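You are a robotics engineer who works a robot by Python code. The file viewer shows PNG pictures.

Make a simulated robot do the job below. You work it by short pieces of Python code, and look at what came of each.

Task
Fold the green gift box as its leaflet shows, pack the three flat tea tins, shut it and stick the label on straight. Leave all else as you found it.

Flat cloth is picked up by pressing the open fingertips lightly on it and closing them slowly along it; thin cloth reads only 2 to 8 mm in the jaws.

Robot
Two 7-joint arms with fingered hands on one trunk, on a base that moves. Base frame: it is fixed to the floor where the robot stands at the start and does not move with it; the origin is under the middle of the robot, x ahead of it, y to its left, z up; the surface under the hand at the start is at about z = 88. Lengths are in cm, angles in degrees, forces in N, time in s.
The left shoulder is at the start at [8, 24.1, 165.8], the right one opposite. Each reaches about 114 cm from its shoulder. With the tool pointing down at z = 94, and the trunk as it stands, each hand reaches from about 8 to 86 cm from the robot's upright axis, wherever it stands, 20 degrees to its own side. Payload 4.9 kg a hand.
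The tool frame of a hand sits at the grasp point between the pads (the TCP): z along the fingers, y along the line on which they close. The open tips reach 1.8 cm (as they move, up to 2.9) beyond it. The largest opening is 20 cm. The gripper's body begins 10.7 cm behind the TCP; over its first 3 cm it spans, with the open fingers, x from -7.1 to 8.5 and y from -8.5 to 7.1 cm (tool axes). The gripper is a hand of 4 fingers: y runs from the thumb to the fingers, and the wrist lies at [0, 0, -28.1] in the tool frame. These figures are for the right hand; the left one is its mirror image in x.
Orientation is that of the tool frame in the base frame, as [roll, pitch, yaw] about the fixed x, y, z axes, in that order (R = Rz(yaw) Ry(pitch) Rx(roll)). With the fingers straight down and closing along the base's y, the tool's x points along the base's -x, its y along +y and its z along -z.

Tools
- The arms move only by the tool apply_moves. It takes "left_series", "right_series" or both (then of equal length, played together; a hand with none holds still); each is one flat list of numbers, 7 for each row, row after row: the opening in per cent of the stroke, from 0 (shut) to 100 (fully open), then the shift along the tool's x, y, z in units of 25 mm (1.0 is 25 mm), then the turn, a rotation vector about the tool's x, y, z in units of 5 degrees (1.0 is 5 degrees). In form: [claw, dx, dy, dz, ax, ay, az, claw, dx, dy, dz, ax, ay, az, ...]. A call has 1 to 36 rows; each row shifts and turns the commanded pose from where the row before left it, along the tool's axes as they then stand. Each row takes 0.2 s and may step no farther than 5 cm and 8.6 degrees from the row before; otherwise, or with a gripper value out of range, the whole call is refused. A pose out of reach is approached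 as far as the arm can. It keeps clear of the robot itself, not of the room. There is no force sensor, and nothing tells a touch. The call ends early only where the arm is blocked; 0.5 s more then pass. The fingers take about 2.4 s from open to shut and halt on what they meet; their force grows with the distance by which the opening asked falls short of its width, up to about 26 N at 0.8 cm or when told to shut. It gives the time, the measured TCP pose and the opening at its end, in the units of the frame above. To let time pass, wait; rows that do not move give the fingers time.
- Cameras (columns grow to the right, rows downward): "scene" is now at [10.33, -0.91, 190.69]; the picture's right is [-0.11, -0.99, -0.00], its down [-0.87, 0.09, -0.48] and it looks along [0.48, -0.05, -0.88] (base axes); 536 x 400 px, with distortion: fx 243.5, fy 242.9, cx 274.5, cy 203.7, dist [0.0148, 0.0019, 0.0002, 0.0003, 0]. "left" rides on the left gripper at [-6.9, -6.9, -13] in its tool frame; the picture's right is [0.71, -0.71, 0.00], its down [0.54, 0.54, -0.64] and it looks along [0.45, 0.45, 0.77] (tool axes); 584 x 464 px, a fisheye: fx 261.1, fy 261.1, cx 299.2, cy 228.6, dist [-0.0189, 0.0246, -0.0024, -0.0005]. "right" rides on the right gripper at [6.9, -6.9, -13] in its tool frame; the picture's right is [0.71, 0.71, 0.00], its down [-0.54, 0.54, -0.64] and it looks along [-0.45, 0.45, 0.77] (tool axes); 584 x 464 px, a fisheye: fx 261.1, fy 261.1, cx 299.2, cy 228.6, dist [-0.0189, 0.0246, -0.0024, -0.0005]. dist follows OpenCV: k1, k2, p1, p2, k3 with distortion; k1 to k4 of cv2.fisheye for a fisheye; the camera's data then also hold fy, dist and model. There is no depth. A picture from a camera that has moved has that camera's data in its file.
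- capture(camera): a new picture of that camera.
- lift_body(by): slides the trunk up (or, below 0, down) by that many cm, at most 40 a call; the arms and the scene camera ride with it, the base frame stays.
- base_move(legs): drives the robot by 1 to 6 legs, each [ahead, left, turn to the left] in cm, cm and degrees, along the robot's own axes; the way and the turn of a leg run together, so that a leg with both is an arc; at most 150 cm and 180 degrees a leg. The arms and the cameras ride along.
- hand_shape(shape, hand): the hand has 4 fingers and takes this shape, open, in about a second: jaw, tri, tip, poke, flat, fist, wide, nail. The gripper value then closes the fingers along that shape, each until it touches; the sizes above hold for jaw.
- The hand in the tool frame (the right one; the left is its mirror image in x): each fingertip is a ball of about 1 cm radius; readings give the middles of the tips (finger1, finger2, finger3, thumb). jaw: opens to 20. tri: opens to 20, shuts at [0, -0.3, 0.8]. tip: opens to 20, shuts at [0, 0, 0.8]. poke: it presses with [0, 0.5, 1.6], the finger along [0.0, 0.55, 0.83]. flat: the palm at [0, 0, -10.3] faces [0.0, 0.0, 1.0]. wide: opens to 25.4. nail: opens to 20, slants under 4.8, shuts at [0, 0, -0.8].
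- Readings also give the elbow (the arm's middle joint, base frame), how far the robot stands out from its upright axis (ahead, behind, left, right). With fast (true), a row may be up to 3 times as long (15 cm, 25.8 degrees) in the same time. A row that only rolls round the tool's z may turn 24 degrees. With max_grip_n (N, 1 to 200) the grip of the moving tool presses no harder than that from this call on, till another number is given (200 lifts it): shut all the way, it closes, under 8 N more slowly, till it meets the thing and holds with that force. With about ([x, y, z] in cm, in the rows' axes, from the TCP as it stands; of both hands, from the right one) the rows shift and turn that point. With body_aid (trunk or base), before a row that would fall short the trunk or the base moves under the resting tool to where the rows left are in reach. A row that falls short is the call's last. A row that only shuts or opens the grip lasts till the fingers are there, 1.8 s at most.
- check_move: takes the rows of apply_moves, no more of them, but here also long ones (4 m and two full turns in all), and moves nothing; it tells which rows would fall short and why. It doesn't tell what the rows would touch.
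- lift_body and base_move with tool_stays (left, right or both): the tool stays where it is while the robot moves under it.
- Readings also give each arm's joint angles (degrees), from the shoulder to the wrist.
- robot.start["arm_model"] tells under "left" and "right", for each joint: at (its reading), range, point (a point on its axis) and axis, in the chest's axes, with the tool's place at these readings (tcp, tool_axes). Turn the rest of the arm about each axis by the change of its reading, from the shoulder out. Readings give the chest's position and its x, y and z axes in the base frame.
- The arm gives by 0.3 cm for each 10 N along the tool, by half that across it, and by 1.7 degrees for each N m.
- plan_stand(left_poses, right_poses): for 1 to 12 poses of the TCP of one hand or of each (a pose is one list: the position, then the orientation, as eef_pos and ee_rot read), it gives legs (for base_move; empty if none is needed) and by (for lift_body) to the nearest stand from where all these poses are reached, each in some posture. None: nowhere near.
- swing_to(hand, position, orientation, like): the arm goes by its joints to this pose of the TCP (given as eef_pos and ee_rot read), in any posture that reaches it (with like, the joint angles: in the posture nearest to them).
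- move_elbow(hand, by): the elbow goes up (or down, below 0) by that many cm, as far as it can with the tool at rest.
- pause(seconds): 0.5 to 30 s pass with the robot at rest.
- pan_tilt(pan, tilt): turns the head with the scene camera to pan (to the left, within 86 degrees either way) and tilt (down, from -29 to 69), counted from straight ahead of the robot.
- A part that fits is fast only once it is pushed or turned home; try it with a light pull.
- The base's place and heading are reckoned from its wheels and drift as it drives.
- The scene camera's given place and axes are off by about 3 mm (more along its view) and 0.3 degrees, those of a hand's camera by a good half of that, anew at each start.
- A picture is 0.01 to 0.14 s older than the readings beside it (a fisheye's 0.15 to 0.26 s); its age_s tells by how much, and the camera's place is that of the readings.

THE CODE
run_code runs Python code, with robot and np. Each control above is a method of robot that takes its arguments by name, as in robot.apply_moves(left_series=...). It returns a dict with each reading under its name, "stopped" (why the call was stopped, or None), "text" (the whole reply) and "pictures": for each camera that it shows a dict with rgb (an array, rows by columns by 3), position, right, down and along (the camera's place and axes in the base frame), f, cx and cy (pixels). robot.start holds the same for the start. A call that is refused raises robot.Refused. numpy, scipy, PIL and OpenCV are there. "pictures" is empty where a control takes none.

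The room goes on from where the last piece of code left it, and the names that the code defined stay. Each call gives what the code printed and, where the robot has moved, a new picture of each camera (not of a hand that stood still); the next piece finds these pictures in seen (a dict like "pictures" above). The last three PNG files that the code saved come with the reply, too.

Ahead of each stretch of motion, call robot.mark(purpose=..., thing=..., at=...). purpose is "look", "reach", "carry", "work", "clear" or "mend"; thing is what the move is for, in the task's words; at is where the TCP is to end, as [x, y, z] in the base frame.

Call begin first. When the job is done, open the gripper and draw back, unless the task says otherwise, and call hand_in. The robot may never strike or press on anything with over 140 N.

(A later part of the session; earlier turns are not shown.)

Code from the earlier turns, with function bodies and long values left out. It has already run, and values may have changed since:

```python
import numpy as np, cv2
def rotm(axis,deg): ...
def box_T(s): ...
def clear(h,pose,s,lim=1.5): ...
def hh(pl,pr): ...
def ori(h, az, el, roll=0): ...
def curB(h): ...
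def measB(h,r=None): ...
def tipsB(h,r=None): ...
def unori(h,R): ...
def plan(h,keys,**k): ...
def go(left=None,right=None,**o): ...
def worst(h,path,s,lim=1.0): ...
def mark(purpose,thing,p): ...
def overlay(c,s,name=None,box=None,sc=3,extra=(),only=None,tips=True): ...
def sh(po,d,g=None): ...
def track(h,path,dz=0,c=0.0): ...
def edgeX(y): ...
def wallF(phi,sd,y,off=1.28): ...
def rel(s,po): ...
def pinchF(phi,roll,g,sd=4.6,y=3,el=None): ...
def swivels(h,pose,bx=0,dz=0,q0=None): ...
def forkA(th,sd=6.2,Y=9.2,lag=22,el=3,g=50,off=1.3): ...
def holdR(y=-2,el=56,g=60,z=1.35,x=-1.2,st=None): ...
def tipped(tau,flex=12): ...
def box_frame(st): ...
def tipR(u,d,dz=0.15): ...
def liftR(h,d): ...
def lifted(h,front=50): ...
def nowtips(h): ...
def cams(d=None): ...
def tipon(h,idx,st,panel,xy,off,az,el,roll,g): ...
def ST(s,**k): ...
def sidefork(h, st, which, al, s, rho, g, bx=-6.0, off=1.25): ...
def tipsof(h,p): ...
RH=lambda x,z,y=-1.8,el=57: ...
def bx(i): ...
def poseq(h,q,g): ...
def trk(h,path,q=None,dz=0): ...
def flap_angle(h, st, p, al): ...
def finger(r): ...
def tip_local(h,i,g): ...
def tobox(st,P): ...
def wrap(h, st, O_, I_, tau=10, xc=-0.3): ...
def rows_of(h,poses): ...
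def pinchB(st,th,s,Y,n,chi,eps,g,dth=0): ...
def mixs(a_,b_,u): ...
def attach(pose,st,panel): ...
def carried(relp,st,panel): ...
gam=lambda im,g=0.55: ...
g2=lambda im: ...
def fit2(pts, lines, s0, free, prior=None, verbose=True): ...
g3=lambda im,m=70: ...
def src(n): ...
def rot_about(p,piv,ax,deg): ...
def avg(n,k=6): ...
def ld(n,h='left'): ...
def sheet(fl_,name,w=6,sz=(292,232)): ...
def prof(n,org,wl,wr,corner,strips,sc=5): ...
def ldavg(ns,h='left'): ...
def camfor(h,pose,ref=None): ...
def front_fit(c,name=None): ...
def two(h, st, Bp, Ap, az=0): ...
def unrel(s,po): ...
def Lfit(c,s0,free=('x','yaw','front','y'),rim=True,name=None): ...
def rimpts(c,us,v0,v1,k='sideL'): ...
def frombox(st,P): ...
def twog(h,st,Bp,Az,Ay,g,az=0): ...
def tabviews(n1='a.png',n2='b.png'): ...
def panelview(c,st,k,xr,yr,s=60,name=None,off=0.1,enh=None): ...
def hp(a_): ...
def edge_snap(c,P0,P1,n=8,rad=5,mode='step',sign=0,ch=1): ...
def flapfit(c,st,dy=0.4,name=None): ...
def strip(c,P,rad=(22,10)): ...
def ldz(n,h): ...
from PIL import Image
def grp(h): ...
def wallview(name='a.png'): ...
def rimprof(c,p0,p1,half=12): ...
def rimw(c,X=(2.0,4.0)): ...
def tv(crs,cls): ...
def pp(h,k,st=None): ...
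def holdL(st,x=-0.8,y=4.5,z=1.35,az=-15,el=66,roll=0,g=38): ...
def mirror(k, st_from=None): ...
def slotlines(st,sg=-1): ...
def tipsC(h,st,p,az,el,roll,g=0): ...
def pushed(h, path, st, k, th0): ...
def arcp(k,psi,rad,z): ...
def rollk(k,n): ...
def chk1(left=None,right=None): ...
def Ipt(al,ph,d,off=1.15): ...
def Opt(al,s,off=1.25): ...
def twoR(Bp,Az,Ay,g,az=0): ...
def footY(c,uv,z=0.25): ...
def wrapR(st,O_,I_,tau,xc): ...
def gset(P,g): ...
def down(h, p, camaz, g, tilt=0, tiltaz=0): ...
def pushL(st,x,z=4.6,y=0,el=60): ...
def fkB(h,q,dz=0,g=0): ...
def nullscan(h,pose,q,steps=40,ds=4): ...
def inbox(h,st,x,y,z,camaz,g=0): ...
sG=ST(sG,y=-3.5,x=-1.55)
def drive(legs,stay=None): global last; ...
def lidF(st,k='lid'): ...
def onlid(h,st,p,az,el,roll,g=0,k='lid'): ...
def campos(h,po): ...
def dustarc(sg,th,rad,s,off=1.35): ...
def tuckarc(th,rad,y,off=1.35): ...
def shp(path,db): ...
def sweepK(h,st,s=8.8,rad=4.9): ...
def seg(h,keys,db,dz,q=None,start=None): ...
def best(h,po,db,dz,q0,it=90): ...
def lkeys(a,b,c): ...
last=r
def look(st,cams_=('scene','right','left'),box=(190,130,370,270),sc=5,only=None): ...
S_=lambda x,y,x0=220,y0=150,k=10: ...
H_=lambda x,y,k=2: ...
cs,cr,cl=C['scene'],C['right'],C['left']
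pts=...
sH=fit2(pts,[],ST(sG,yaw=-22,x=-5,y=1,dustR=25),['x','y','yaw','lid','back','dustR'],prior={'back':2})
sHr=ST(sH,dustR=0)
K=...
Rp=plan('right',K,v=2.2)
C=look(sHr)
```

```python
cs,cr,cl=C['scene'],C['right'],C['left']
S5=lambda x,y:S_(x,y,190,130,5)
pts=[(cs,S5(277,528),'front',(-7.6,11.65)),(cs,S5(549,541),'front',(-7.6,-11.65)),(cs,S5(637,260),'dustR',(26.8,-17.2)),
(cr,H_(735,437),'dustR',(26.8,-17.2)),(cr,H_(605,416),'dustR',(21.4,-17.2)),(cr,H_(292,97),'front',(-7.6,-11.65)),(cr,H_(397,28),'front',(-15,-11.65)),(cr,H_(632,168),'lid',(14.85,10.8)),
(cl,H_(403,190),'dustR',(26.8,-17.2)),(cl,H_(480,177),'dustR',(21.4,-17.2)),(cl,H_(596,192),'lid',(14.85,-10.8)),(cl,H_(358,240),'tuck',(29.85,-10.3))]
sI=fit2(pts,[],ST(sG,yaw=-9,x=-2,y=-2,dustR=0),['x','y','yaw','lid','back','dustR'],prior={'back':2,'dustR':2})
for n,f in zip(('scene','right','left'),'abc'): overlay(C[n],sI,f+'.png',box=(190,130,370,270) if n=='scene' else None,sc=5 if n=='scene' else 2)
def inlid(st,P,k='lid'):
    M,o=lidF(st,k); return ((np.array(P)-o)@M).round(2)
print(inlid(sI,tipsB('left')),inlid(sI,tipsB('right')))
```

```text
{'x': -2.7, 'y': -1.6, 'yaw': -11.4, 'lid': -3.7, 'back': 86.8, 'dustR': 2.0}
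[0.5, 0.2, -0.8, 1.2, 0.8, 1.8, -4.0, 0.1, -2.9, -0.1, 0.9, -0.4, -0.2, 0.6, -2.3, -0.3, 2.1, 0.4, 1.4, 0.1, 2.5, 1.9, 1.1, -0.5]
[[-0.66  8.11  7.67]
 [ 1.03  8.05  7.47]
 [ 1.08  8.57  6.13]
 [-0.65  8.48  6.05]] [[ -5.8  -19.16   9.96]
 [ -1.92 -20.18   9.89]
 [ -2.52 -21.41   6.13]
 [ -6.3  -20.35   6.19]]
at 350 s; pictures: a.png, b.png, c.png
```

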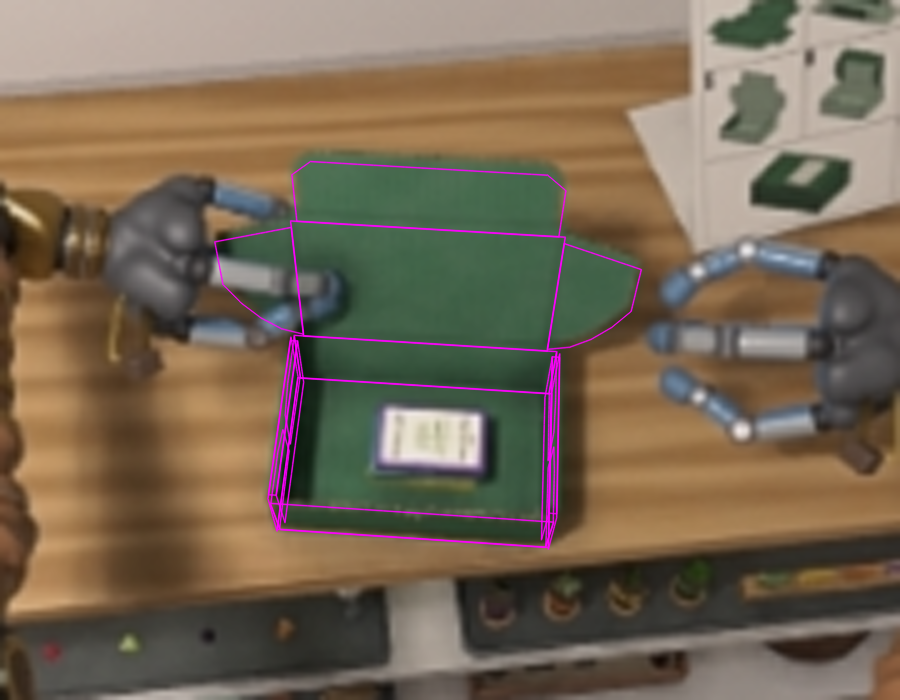

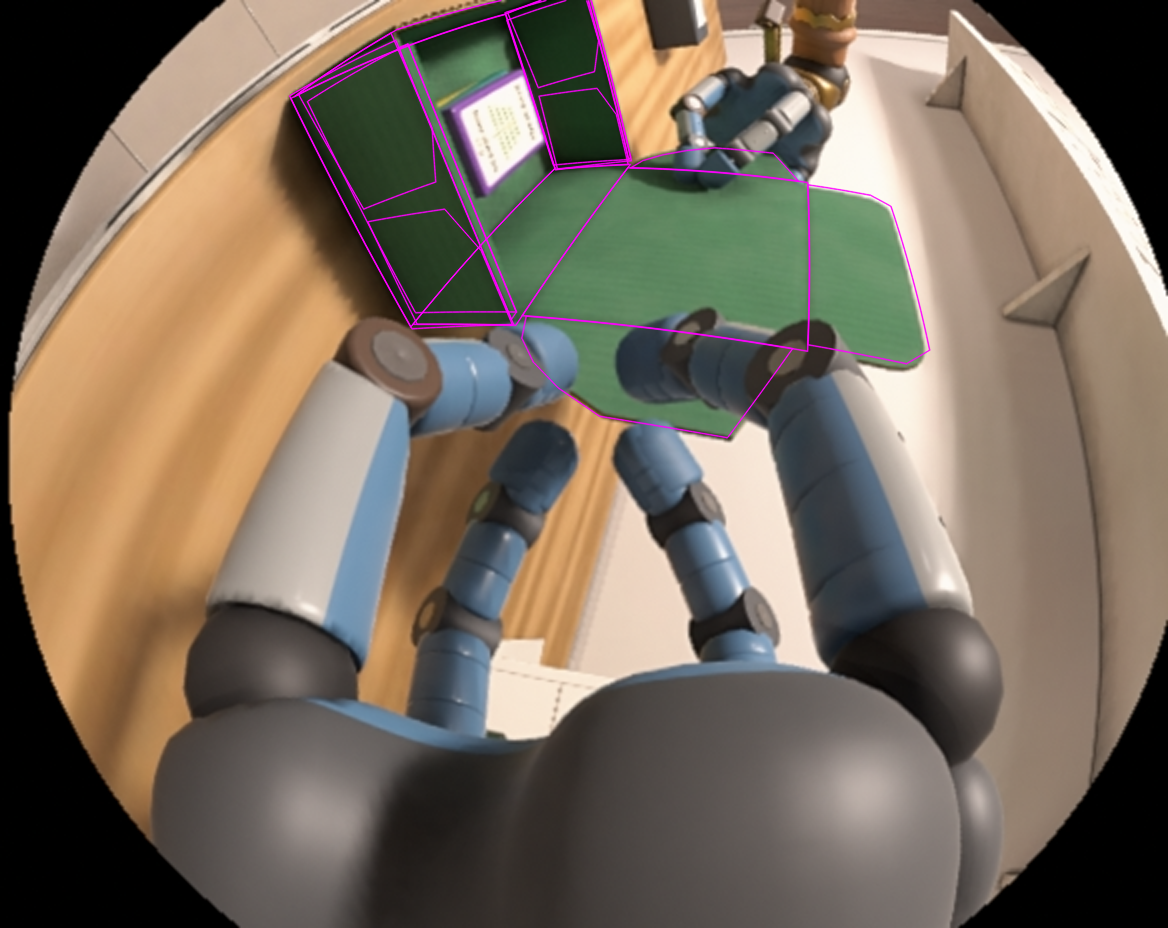

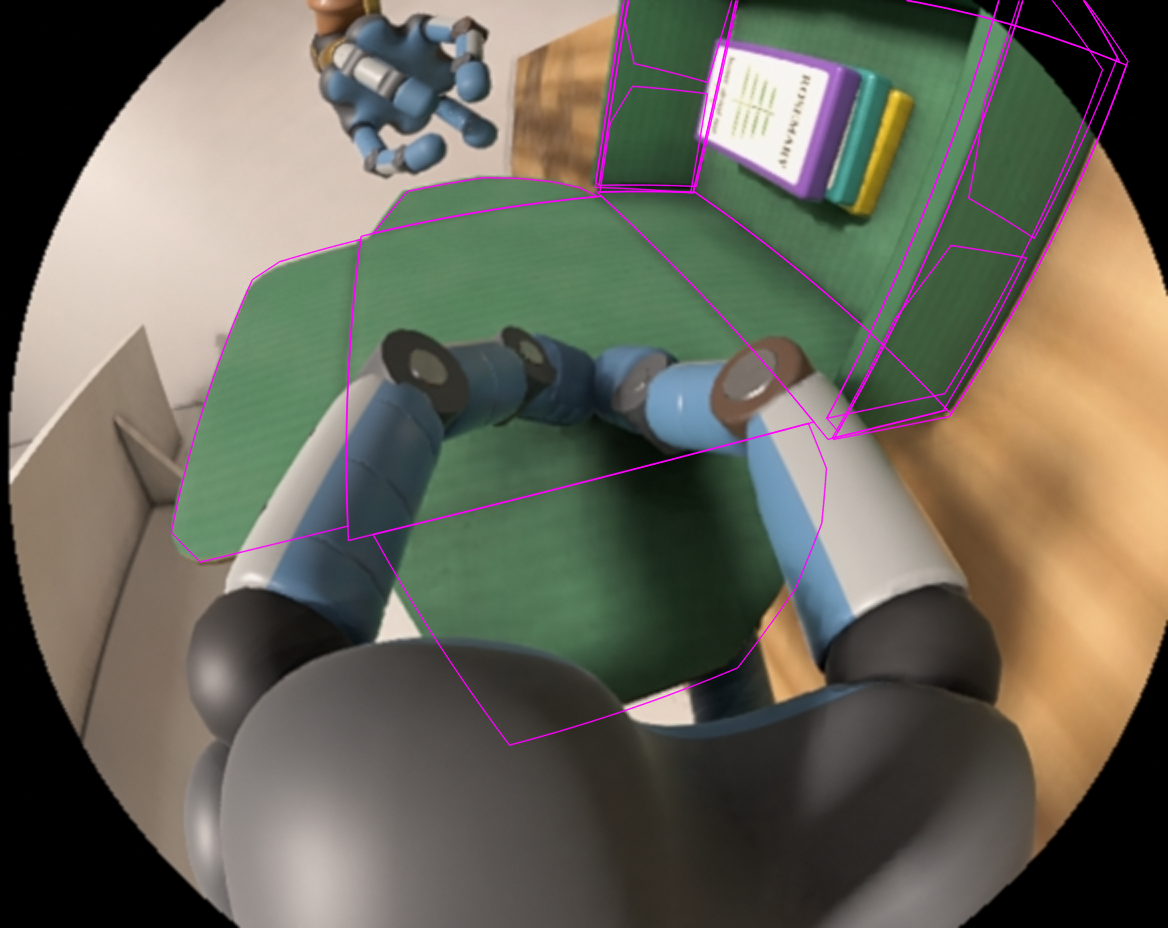

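```python
def yawabout(st,piv,d):
    p=rotm((0,0,1),d)@(np.array([st['x'],st['y'],0])-[piv[0],piv[1],0])+[piv[0],piv[1],0]
    return ST(st,x=p[0],y=p[1],yaw=st['yaw']+d)
piv=tipsB('left').mean(0)
def flapgrip(h,st,th,rad,s,el,lag=0,g=0,roll=None):
    sg=1 if h=='left' else -1
    return onlid(h,st,dustarc(sg,th,rad,s,0),-sg*(90-th+lag),el,90*sg if roll is None else roll,g)
RG=flapgrip('right',sI,2,4.7,8.6,28,-2,26)
K=[onlid('right',sI,(-1.0,-19.8,10),84,25,-90,28),RG]
Rp=plan('right',K,v=2.4); print(len(Rp),[clear('right',p,sI,1.5) for p in Rp])
arc=[flapgrip('right',yawabout(sI,piv,7*np.clip((t-30)/90,0,1)),t,5.0,8.7,28,min(t/10,6)) for t in range(8,121,7)]
print(chk1(None,Rp+arc))
Q,E,err,mg=trk('right',Rp+arc); print(Q[::3].round(0),abs(np.diff(Q,axis=0)).max(0).round(0),err,mg)
sE=ST(yawabout(sI,piv,7),dustR=120); print(clear('right',arc[-1],sE,4),min(hh(curB('left'),p) for p in arc))
```

```text
4 [{'dustR': (1.45, 27)}, {}, {'dustR': (1.42, 13)}, {'dustR': (1.42, 13)}]
every row is in reach
[[   3.    4.   35.   86.   66. -105.  -43.]
 [   3.   14.   32.   80.   53. -112.  -47.]
 [  -3.    6.   33.   89.   58. -100.  -38.]
 [  -8.   -9.   28.  104.   60.  -78.  -22.]
 [  -8.  -18.   18.  114.   48.  -56.   -3.]
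 [  -1.  -23.    1.  119.   15.  -42.   29.]
 [  16.  -23.  -25.  117.  -26.  -43.   65.]
 [  29.  -17.  -48.  108.  -55.  -59.   97.]] [ 6.  6.  9.  6. 14.  8. 12.] 4.13510301395004e-07 2.2124167037417806
{'lid': (2.66, 13), 'dustR': (-0.41, 27)} 8.0
at 350 s; pictures: scene
```

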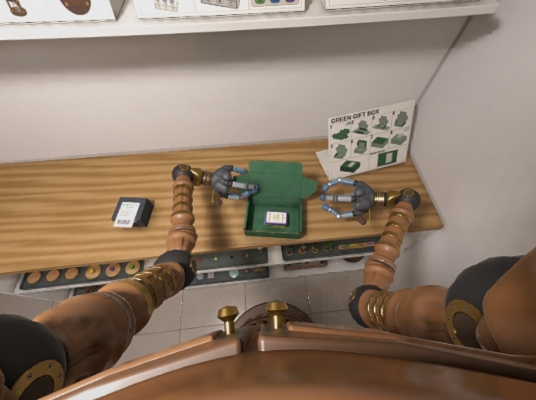

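```python
mark('reach','right dust flap',RG[0])
RGc=sh(RG,(0,0,0),0)
r=go(None,Rp[:-1]+[sh(RG,(0,0,0),20)]+[RGc]*3)
print(inlid(sI,tipsB('right')),r['right_fingertips'])
C=look(sI,('scene','right'))
```

```text
t 354.3 stopped None chest z 163.5
left [ 7.79  5.28 14.32] [-95.   20.   84.4] gap 0.99 err [ 0.09  0.37 -0.05] 0.8 elbow [-30.  28.  35.] q [-5.2, 21.3, 13.6, 59.3, 63.4, -96.4, -52.6]
right [  3.03 -18.84  16.11] [ 78.   28.2 -82. ] gap 0.54 err [ 0.25  0.43 -0.17] 0.4 elbow [-38. -22.  33.] q [1.0, 12.3, 30.2, 81.1, 54.7, -108.0, -45.5]
[[ -0.76 -14.57   9.12]
 [  1.08 -14.6    9.28]
 [  0.94 -15.44   7.77]
 [ -0.78 -15.37   7.73]] [[1.11, -0.03, 0.84], [-0.05, 1.4, 0.85], [-1.22, 0.13, 0.81], [-0.05, -1.13, 0.78]]
at 354 s; pictures: scene, right, a.png, b.png
```

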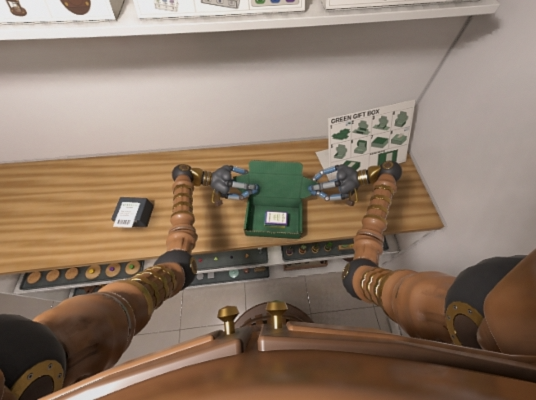

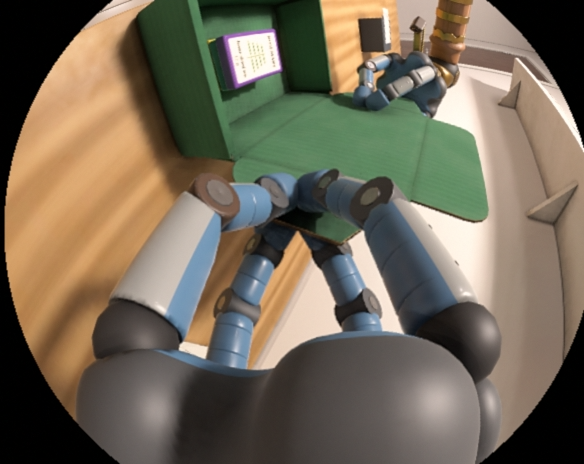

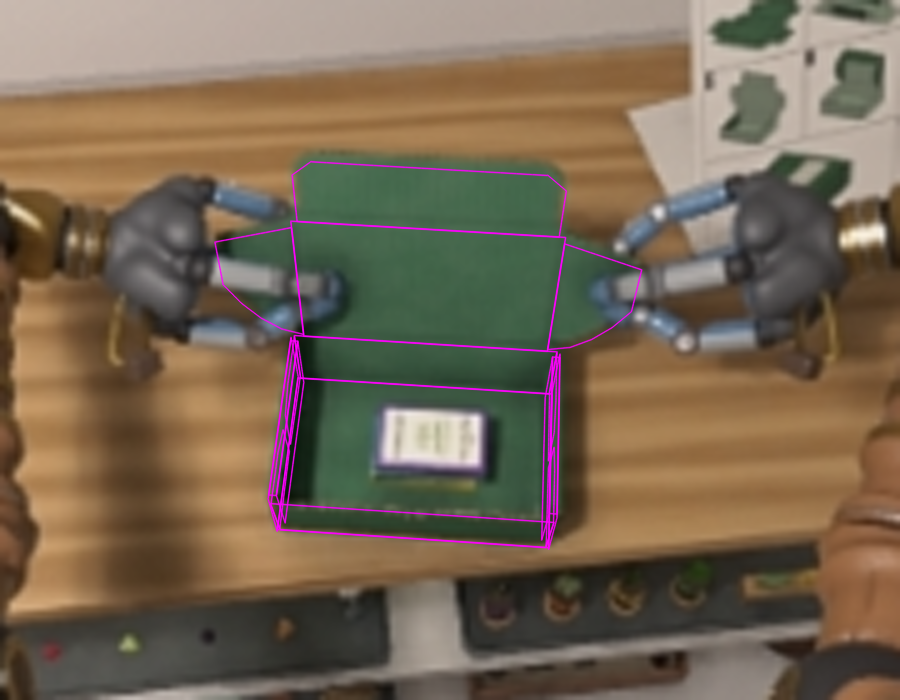

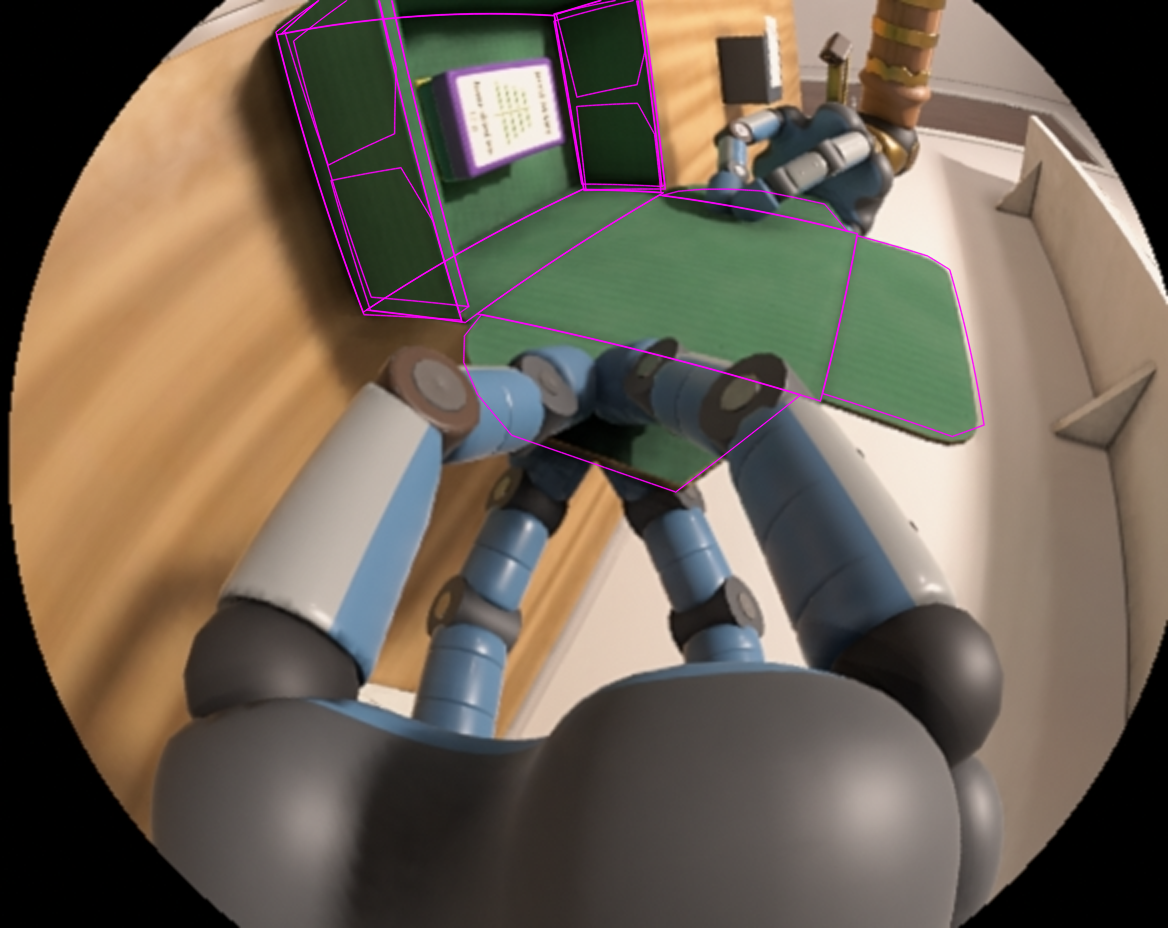

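```python
def ride(h,st0,k,sts,m=None,c=None):
    # the hand keeps its place on panel k while the box goes through the states; steady offset of the arm taken out
    m=m or measB(h,last); c=c or curB(h); R0_,t0=box_T(st0)[k]; out=[]
    for st in sts:
        R1,t1=box_T(st)[k]; D=R1@R0_.T
        out.append([D@(m[0]-t0)+t1-(m[0]-c[0]),D@c[1],c[2]])
    return out
mark('work','right dust flap',arc[-1][0])
r=go(None,[RGc],max_grip_n=200)
print(inlid(sI,tipsB('right')),r['right_fingertips'])
sI0=ST(sI,dustR=0)
ths=[3,8,14,21,28,35,42,49,56,63,70,77,84,91,98,105,111,116,120]
STS=[ST(yawabout(sI,piv,7*np.clip((t-35)/85,0,1)),dustR=t) for t in ths]
ARC=ride('right',sI0,'dustR',STS)
r=go(None,ARC[:11])
C=look(STS[10])
print(r['left_fingertips'],r['right_fingertips'])
```

```text
t 355.0 stopped None chest z 163.5
left [ 7.94  5.33 14.35] [-95.   20.   84.4] gap 1.0 err [ 0.23  0.42 -0.02] 0.8 elbow [-30.  28.  35.] q [-5.2, 21.3, 13.6, 59.3, 63.4, -96.4, -52.6]
right [  3.02 -18.83  16.07] [ 77.9  28.2 -82. ] gap 0.63 err [ 0.24  0.45 -0.21] 0.5 elbow [-38. -22.  32.] q [1.0, 12.2, 30.2, 81.0, 54.7, -108.0, -45.5]
[[ -0.62 -14.65   9.12]
 [  0.98 -14.79   9.21]
 [  0.86 -15.49   7.84]
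 [ -0.75 -15.41   7.73]] [[1.01, 0.08, 0.74], [-0.07, 1.27, 0.69], [-1.12, 0.13, 0.7], [-0.07, -1.1, 0.72]]
t 357.7 stopped None chest z 163.5
left [ 7.98  5.35 14.35] [-94.9  20.   84.4] gap 0.99 err [ 0.28  0.44 -0.02] 0.7 elbow [-30.  28.  35.] q [-5.2, 21.5, 13.6, 58.9, 63.3, -96.2, -52.6]
right [  0.32 -15.15  16.88] [  8.5  34.6 -87.8] gap 0.63 err [0.37 0.42 0.06] 0.1 elbow [-64. -18.  33.] q [1.5, -22.9, -2.2, 118.8, 10.4, -41.3, 33.4]
[[-1.18, -0.01, 0.39], [0.05, 1.05, 0.66], [1.16, 0.13, 0.71], [0.0, -1.15, 0.58]] [[1.08, -0.14, 0.69], [-0.21, 1.13, 0.65], [-1.12, 0.13, 0.7], [-0.06, -0.98, 0.7]]
at 358 s; pictures: scene, right, a.png, b.png, c.png
```

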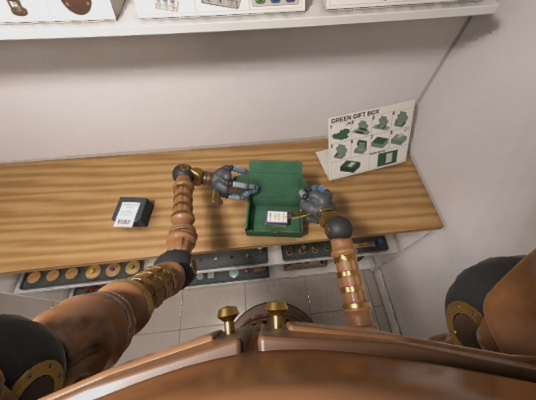

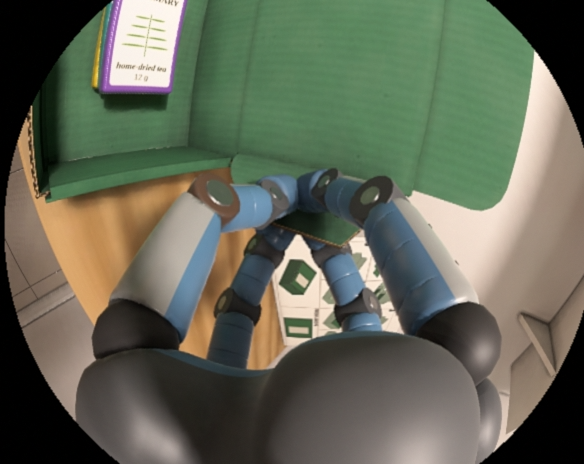

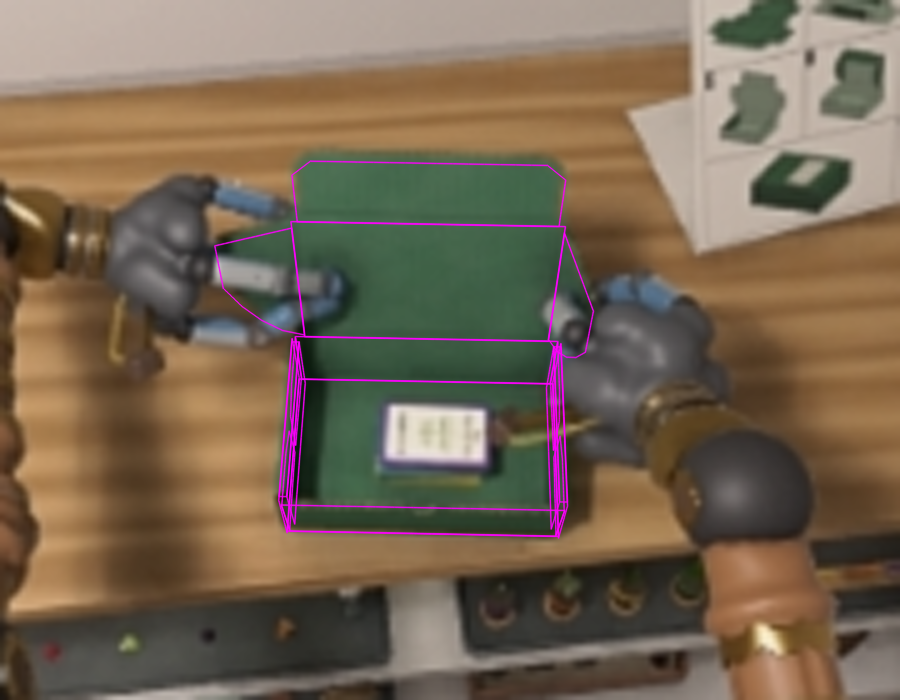

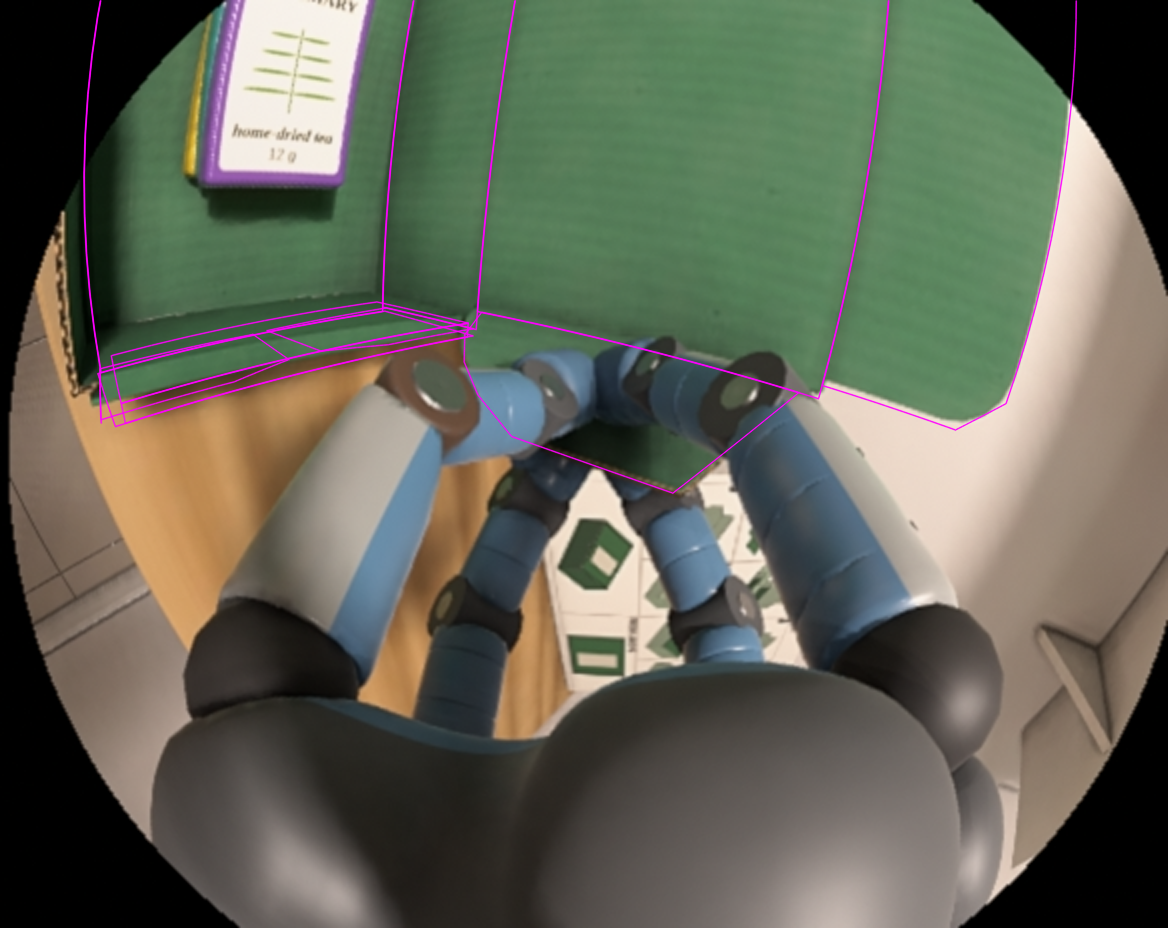

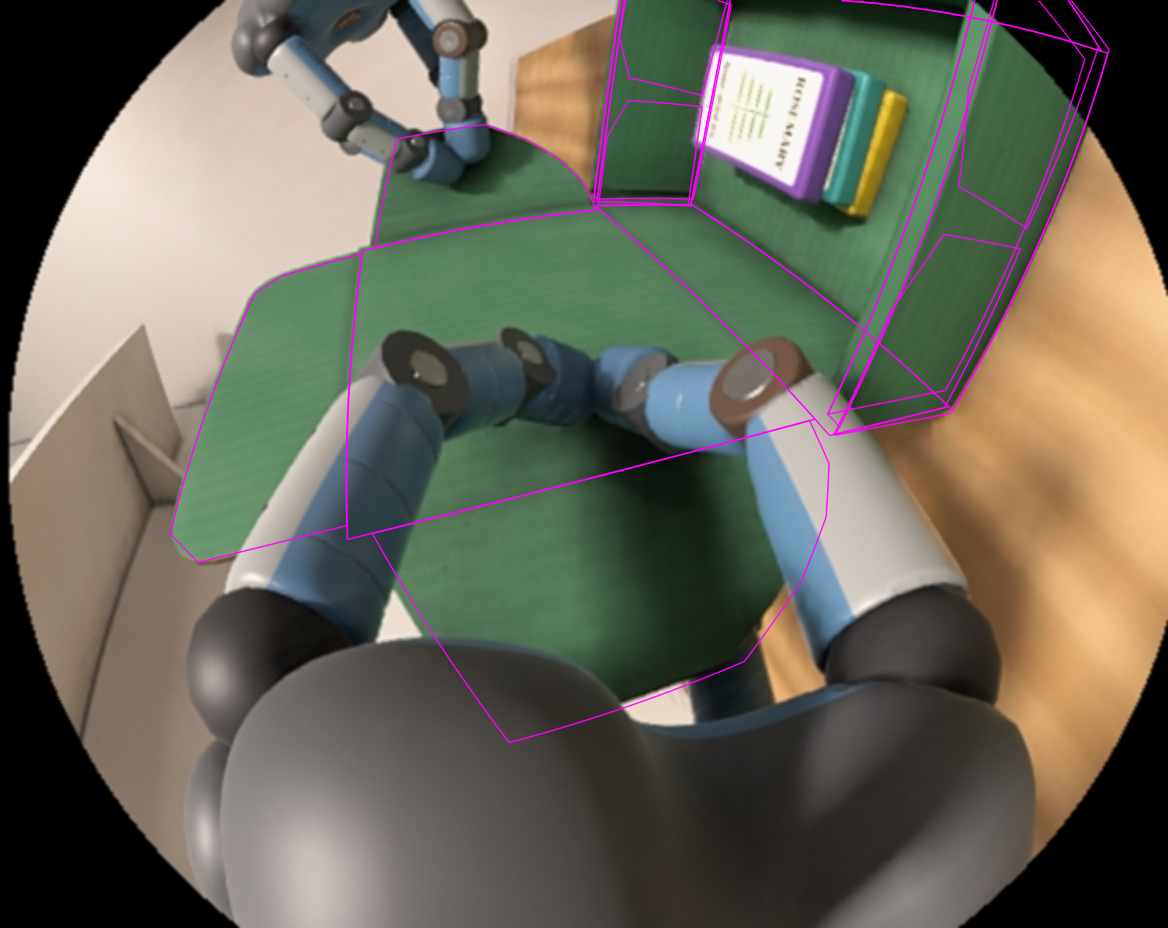

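```python
sJ=STS[-1]
back=ride('right',STS[-1],'dustR',[ST(sJ,dustR=t) for t in (116,109,101,93,85,77,70,64,61)],m=[ARC[-1][0]+(measB('right',last)[0]-curB('right')[0])],c=ARC[-1])
print(chk1(None,ARC[11:]+back))
mark('work','right dust flap',ARC[-1][0])
r=go(None,ARC[11:]+[ARC[-1]]+back)
mark('clear','right dust flap',back[-1][0])
r=go(None,[sh(back[-1],(0,0,0),30)]*2)
sJ=ST(sJ,dustR=59)
C=look(sJ)
print(r['left_fingertips'],r['right_fingertips'])
```

```text
every row is in reach
t 361.8 stopped None chest z 163.42
left [ 7.96  5.32 14.34] [-94.9  20.   84.2] gap 1.03 err [ 0.25  0.41 -0.03] 0.6 elbow [-30.  28.  35.] q [-5.2, 21.4, 13.7, 59.0, 63.4, -96.1, -52.5]
right [  1.88 -16.13  16.76] [ 21.8  34.8 -86.7] gap 0.66 err [ 0.25  0.56 -0.03] 0.8 elbow [-61. -21.  32.] q [-8.8, -18.8, 13.2, 115.4, 33.2, -48.4, 12.6]
t 364.7 stopped None chest z 163.42
left [ 7.94  5.32 14.35] [-94.9  20.   84.2] gap 1.03 err [ 0.24  0.41 -0.02] 0.6 elbow [-30.  28.  35.] q [-5.2, 21.4, 13.7, 59.0, 63.4, -96.1, -52.5]
right [  1.76 -16.47  16.84] [ 22.1  34.7 -86.8] gap 6.03 err [0.13 0.23 0.05] 0.6 elbow [-61. -21.  32.] q [-8.9, -18.9, 13.9, 115.5, 34.1, -48.7, 11.7]
[[-1.12, 0.04, 0.34], [0.09, 1.02, 0.62], [1.06, -0.02, 0.74], [0.06, -1.16, 0.67]] [[3.91, 0.03, 0.84], [0.02, 4.04, 0.83], [-3.91, 0.0, 0.82], [-0.05, -3.97, 0.77]]
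at 365 s; pictures: scene, right, a.png, b.png, c.png
```

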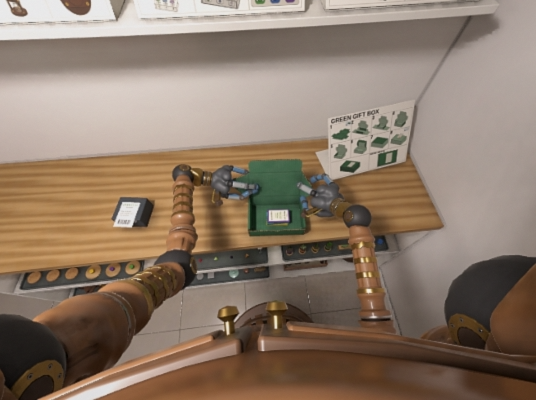

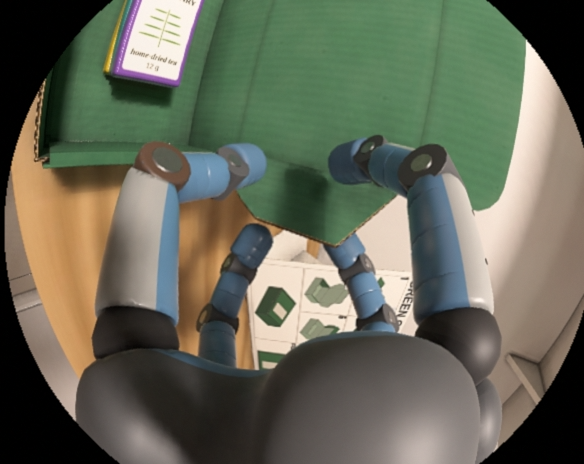

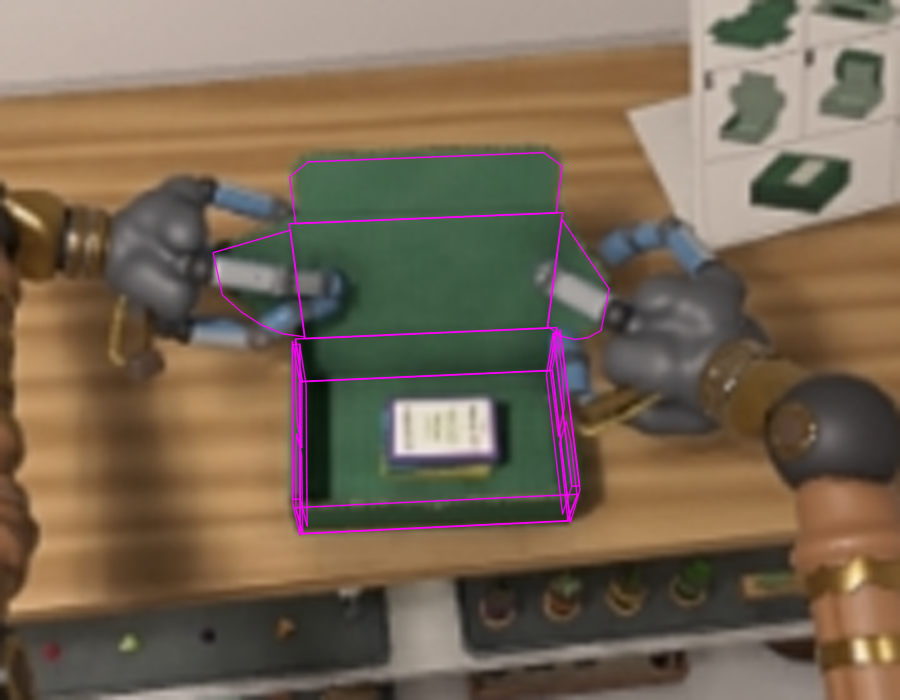

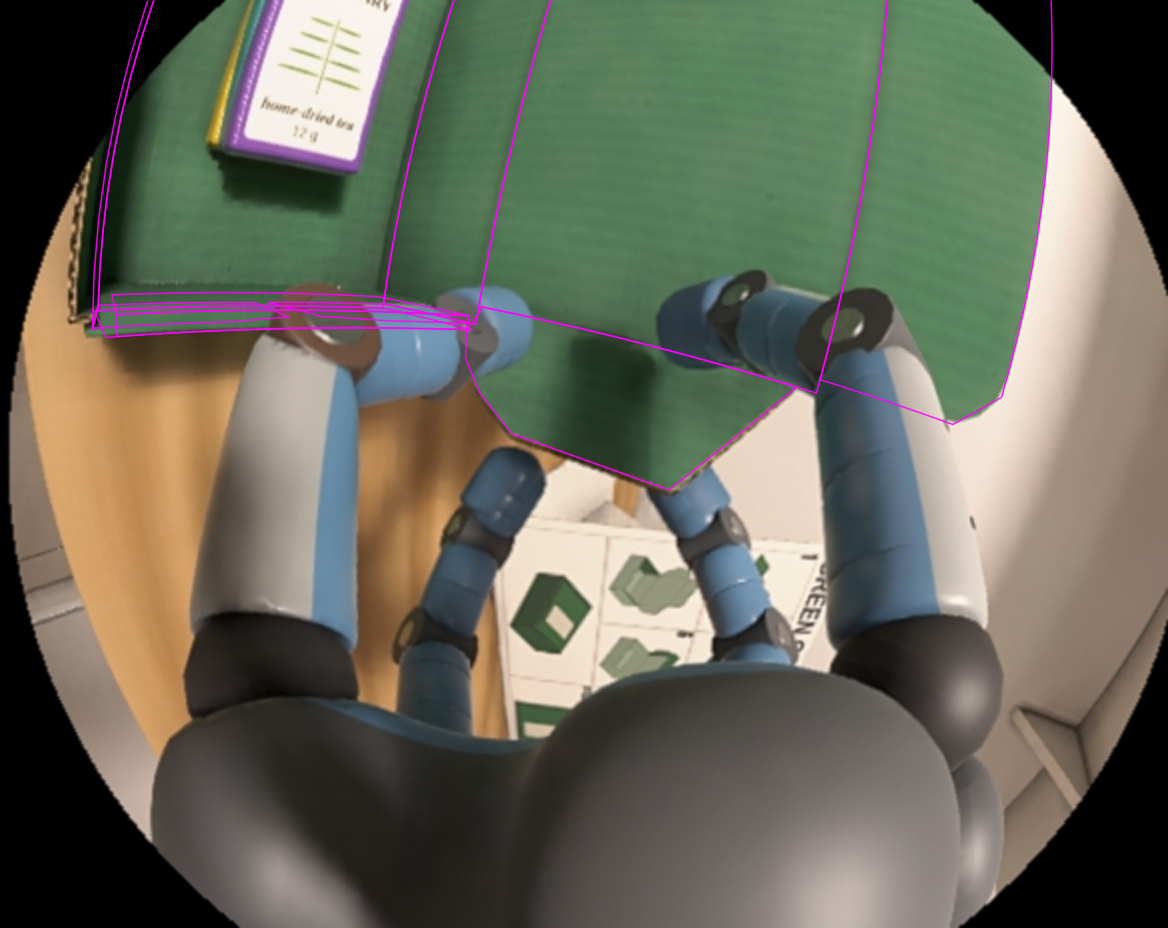

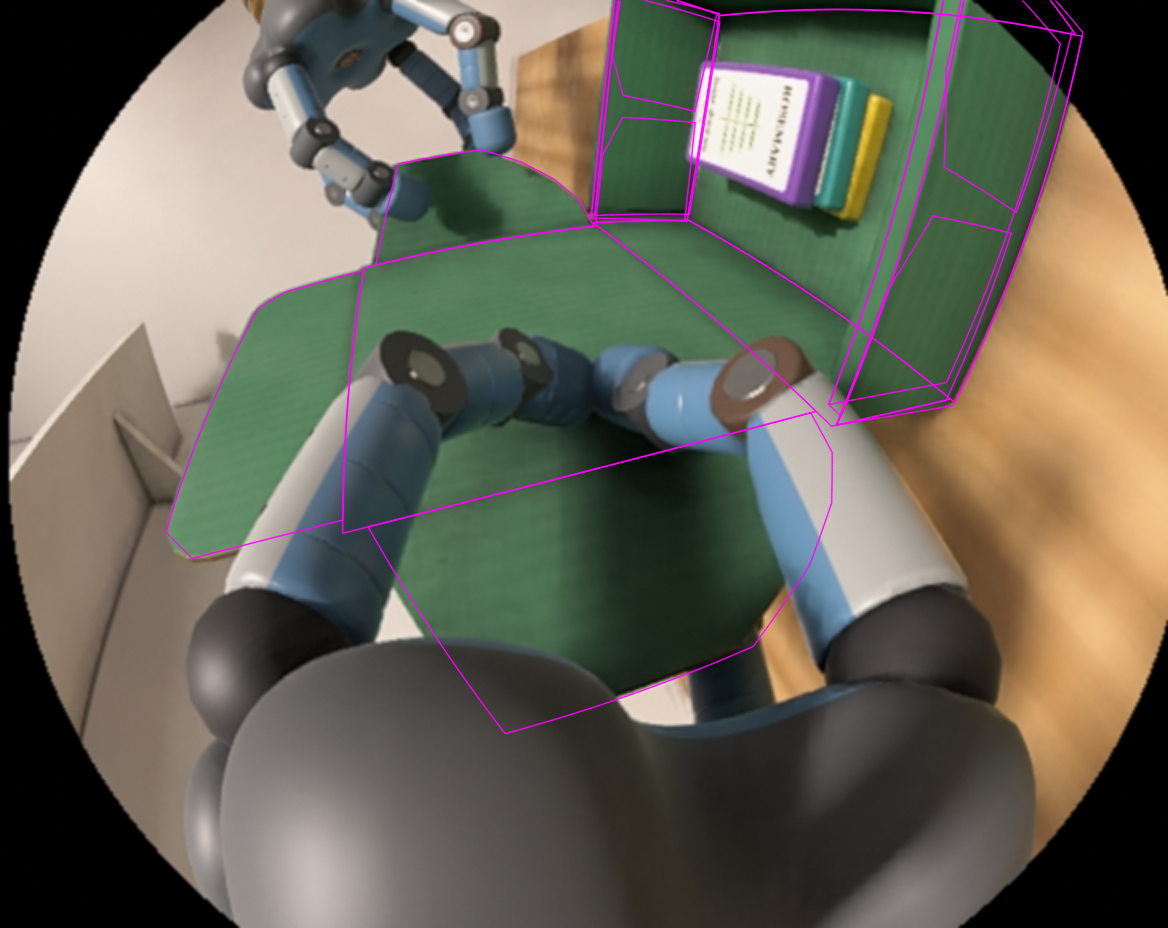

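```python
RC=curB('right')
def tuckgrip(st,th,rad,y,lead,skew,g):
    s_=ST(st,tuck=th); M,o=lidF(s_,'tuck')
    R=rotm((0,1,0),-lead)@rotm((1,0,0),skew)@ori('right',0,90,-90)
    return [o+M@(np.array([0,y,rad])-R@[0,0,0.8]),M@R,g]
for skew in (-15,0,15):
    TG=tuckgrip(sJ,0,4.6,-1,16,skew,28); print(skew,unori('right',TG[1]),TG[0].round(1),campos('right',TG).round(1))
    K=[sh(RC,-3.5*RC[1][:,2]+[0,0,1.5]),[np.array((0.5,-14,27.)),ori('right',10,55,-88),30],sh(TG,(-2.5,-2,5.5)),sh(TG,(0.2,0,2.6)),TG]
    Rp=plan('right',K); print(len(Rp),worst('right',Rp,sJ,2))
    arc=[tuckgrip(sJ,t,4.6,-1,16-28*t/105,skew,0) for t in range(5,106,5)]
    Q,E,err,mg=trk('right',Rp+arc); print(Q[len(Rp)::4].round(0),abs(np.diff(Q,axis=0)).max(0).round(0),err,mg,unori('right',arc[-1][1]))
    print(chk1(None,Rp+arc),clear('right',arc[-1],ST(sJ,tuck=105),3),clear('left',curB('left'),ST(sJ,tuck=105),3),min(hh(curB('left'),p) for p in Rp+arc))
```

```text
-15 [ -63.7   72.5 -148.1] [ 8.3 -4.4 27.6] [ 7.7  8.4 37.5]
15 {'dustR': (1.74, 27, 0), 'tuck': (1.31, 55, 14)}
[[ -58.   32.   49.   97.  -43. -108.   44.]
 [ -67.   21.   50.  108.  -39. -100.   54.]
 [ -77.    7.   49.  114.  -37.  -91.   70.]
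 [ -83.   -6.   44.  115.  -43.  -82.   91.]
 [ -87.  -13.   38.  110.  -57.  -76.  112.]
 [ -89.  -15.   35.  100.  -74.  -73.  133.]] [21. 11. 27.  6. 18. 12. 10.] 4.367882575857456 0.0 [-19.5   3.7 -91. ]
every row is in reach {'tuck': (-0.43, 41)} {'lid': (-0.47, 55), 'tuck': (1.19, 33), 'dustL': (0.71, 53)} 6.7
0 [ -4.4  80.8 -90. ] [ 8.3 -4.7 27.6] [ 7.   5.2 40.4]
14 {'dustR': (1.74, 13, 0), 'tuck': (1.5, 41, 13)}
[[ -51.   28.   47.  103.  -23. -112.   44.]
 [ -61.   16.   48.  115.  -18. -101.   53.]
 [ -69.   -0.   46.  121.  -16.  -86.   68.]
 [ -73.  -14.   38.  122.  -26.  -70.   87.]
 [ -74.  -21.   30.  117.  -47.  -58.  109.]
 [ -74.  -22.   26.  106.  -74.  -52.  134.]] [17.  8. 20.  5. 10. 12.  9.] 6.8415595132695834 0.0 [ -4.4   3.8 -90. ]
every row is in reach {'tuck': (-0.39, 41)} {'lid': (-0.47, 55), 'tuck': (1.19, 33), 'dustL': (0.71, 53)} 8.0
15 [ 54.9  72.5 -31.9] [ 8.3 -4.9 27.6] [ 6.3  1.4 42.5]
14 {'dustR': (1.74, 27, 0), 'tuck': (1.31, 41, 13)}
[[   8.   20.  -20.  105.   20. -110.   68.]
 [  10.    9.  -23.  117.   11.  -98.   63.]
 [  11.   -4.  -23.  124.    4.  -80.   56.]
 [  10.  -15.  -22.  124.    0.  -56.   49.]
 [   8.  -22.  -19.  119.    1.  -29.   42.]
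 [   2.  -23.  -14.  108.    4.   -3.   38.]] [11.  7. 14.  5. 10. 12.  9.] 3.7748455806696644 0.0 [ 10.6   3.7 -89. ]
every row is in reach {'tuck': (-0.43, 55)} {'lid': (-0.47, 55), 'tuck': (1.19, 33), 'dustL': (0.71, 53)} 8.4
at 365 s; pictures: scene
```

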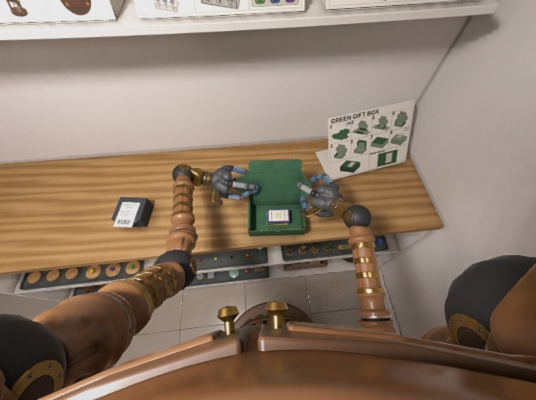

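```python
TG=sh(tuckgrip(sJ,0,4.5,-1,16,15,28),(-0.2,0,0))
K=[sh(RC,-3.5*RC[1][:,2]+[0,0,1.5]),[np.array((0.5,-14,27.)),ori('right',22,55,-75),30],sh(TG,(-2.5,-2.5,5.5)),sh(TG,(0.2,-0.6,2.6)),TG]
Rp=plan('right',K); print(len(Rp),worst('right',Rp,sJ,2),chk1(None,Rp))
Q,E,err,mg=trk('right',Rp); print(Q[::3].round(0),Q[-1].round(0),mg)
mark('reach','tuck of the lid',TG[0])
TGc=sh(TG,(0,0,0),0)
r=go(None,Rp)
print(inlid(sJ,tipsB('right'),'tuck'))
C=look(sJ,('scene','right'))
```

```text
14 {'dustR': (1.73, 13, 0), 'tuck': (1.11, 13, 13)} every row is in reach
[[  -9.  -19.   14.  116.   34.  -49.   12.]
 [  -8.  -21.   15.  124.   33.  -56.   15.]
 [  -9.   -8.   10.  129.   15.  -86.   39.]
 [ -10.   12.    7.  121.   12. -115.   55.]
 [   8.   22.  -19.  109.   21. -115.   69.]] [   8.   19.  -20.  106.   20. -110.   68.] 0.0
t 372.9 stopped None chest z 163.42
left [ 7.9   5.33 14.35] [-94.9  20.   84.1] gap 1.04 err [ 0.2   0.42 -0.02] 0.5 elbow [-30.  28.  35.] q [-5.3, 21.1, 13.7, 59.7, 63.5, -96.2, -52.2]
right [ 8.5  -4.61 27.32] [ 54.3  72.8 -32.3] gap 5.55 err [ 0.46  0.25 -0.14] 0.4 elbow [-25. -41.  45.] q [45.7, 47.0, -82.3, 106.1, 50.1, -89.1, 98.7]
[[ 2.61  1.83  5.73]
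 [ 2.9  -3.28  4.44]
 [-2.15 -3.32  3.  ]
 [-2.5   1.82  4.27]]
at 373 s; pictures: scene, right, a.png, b.png
```

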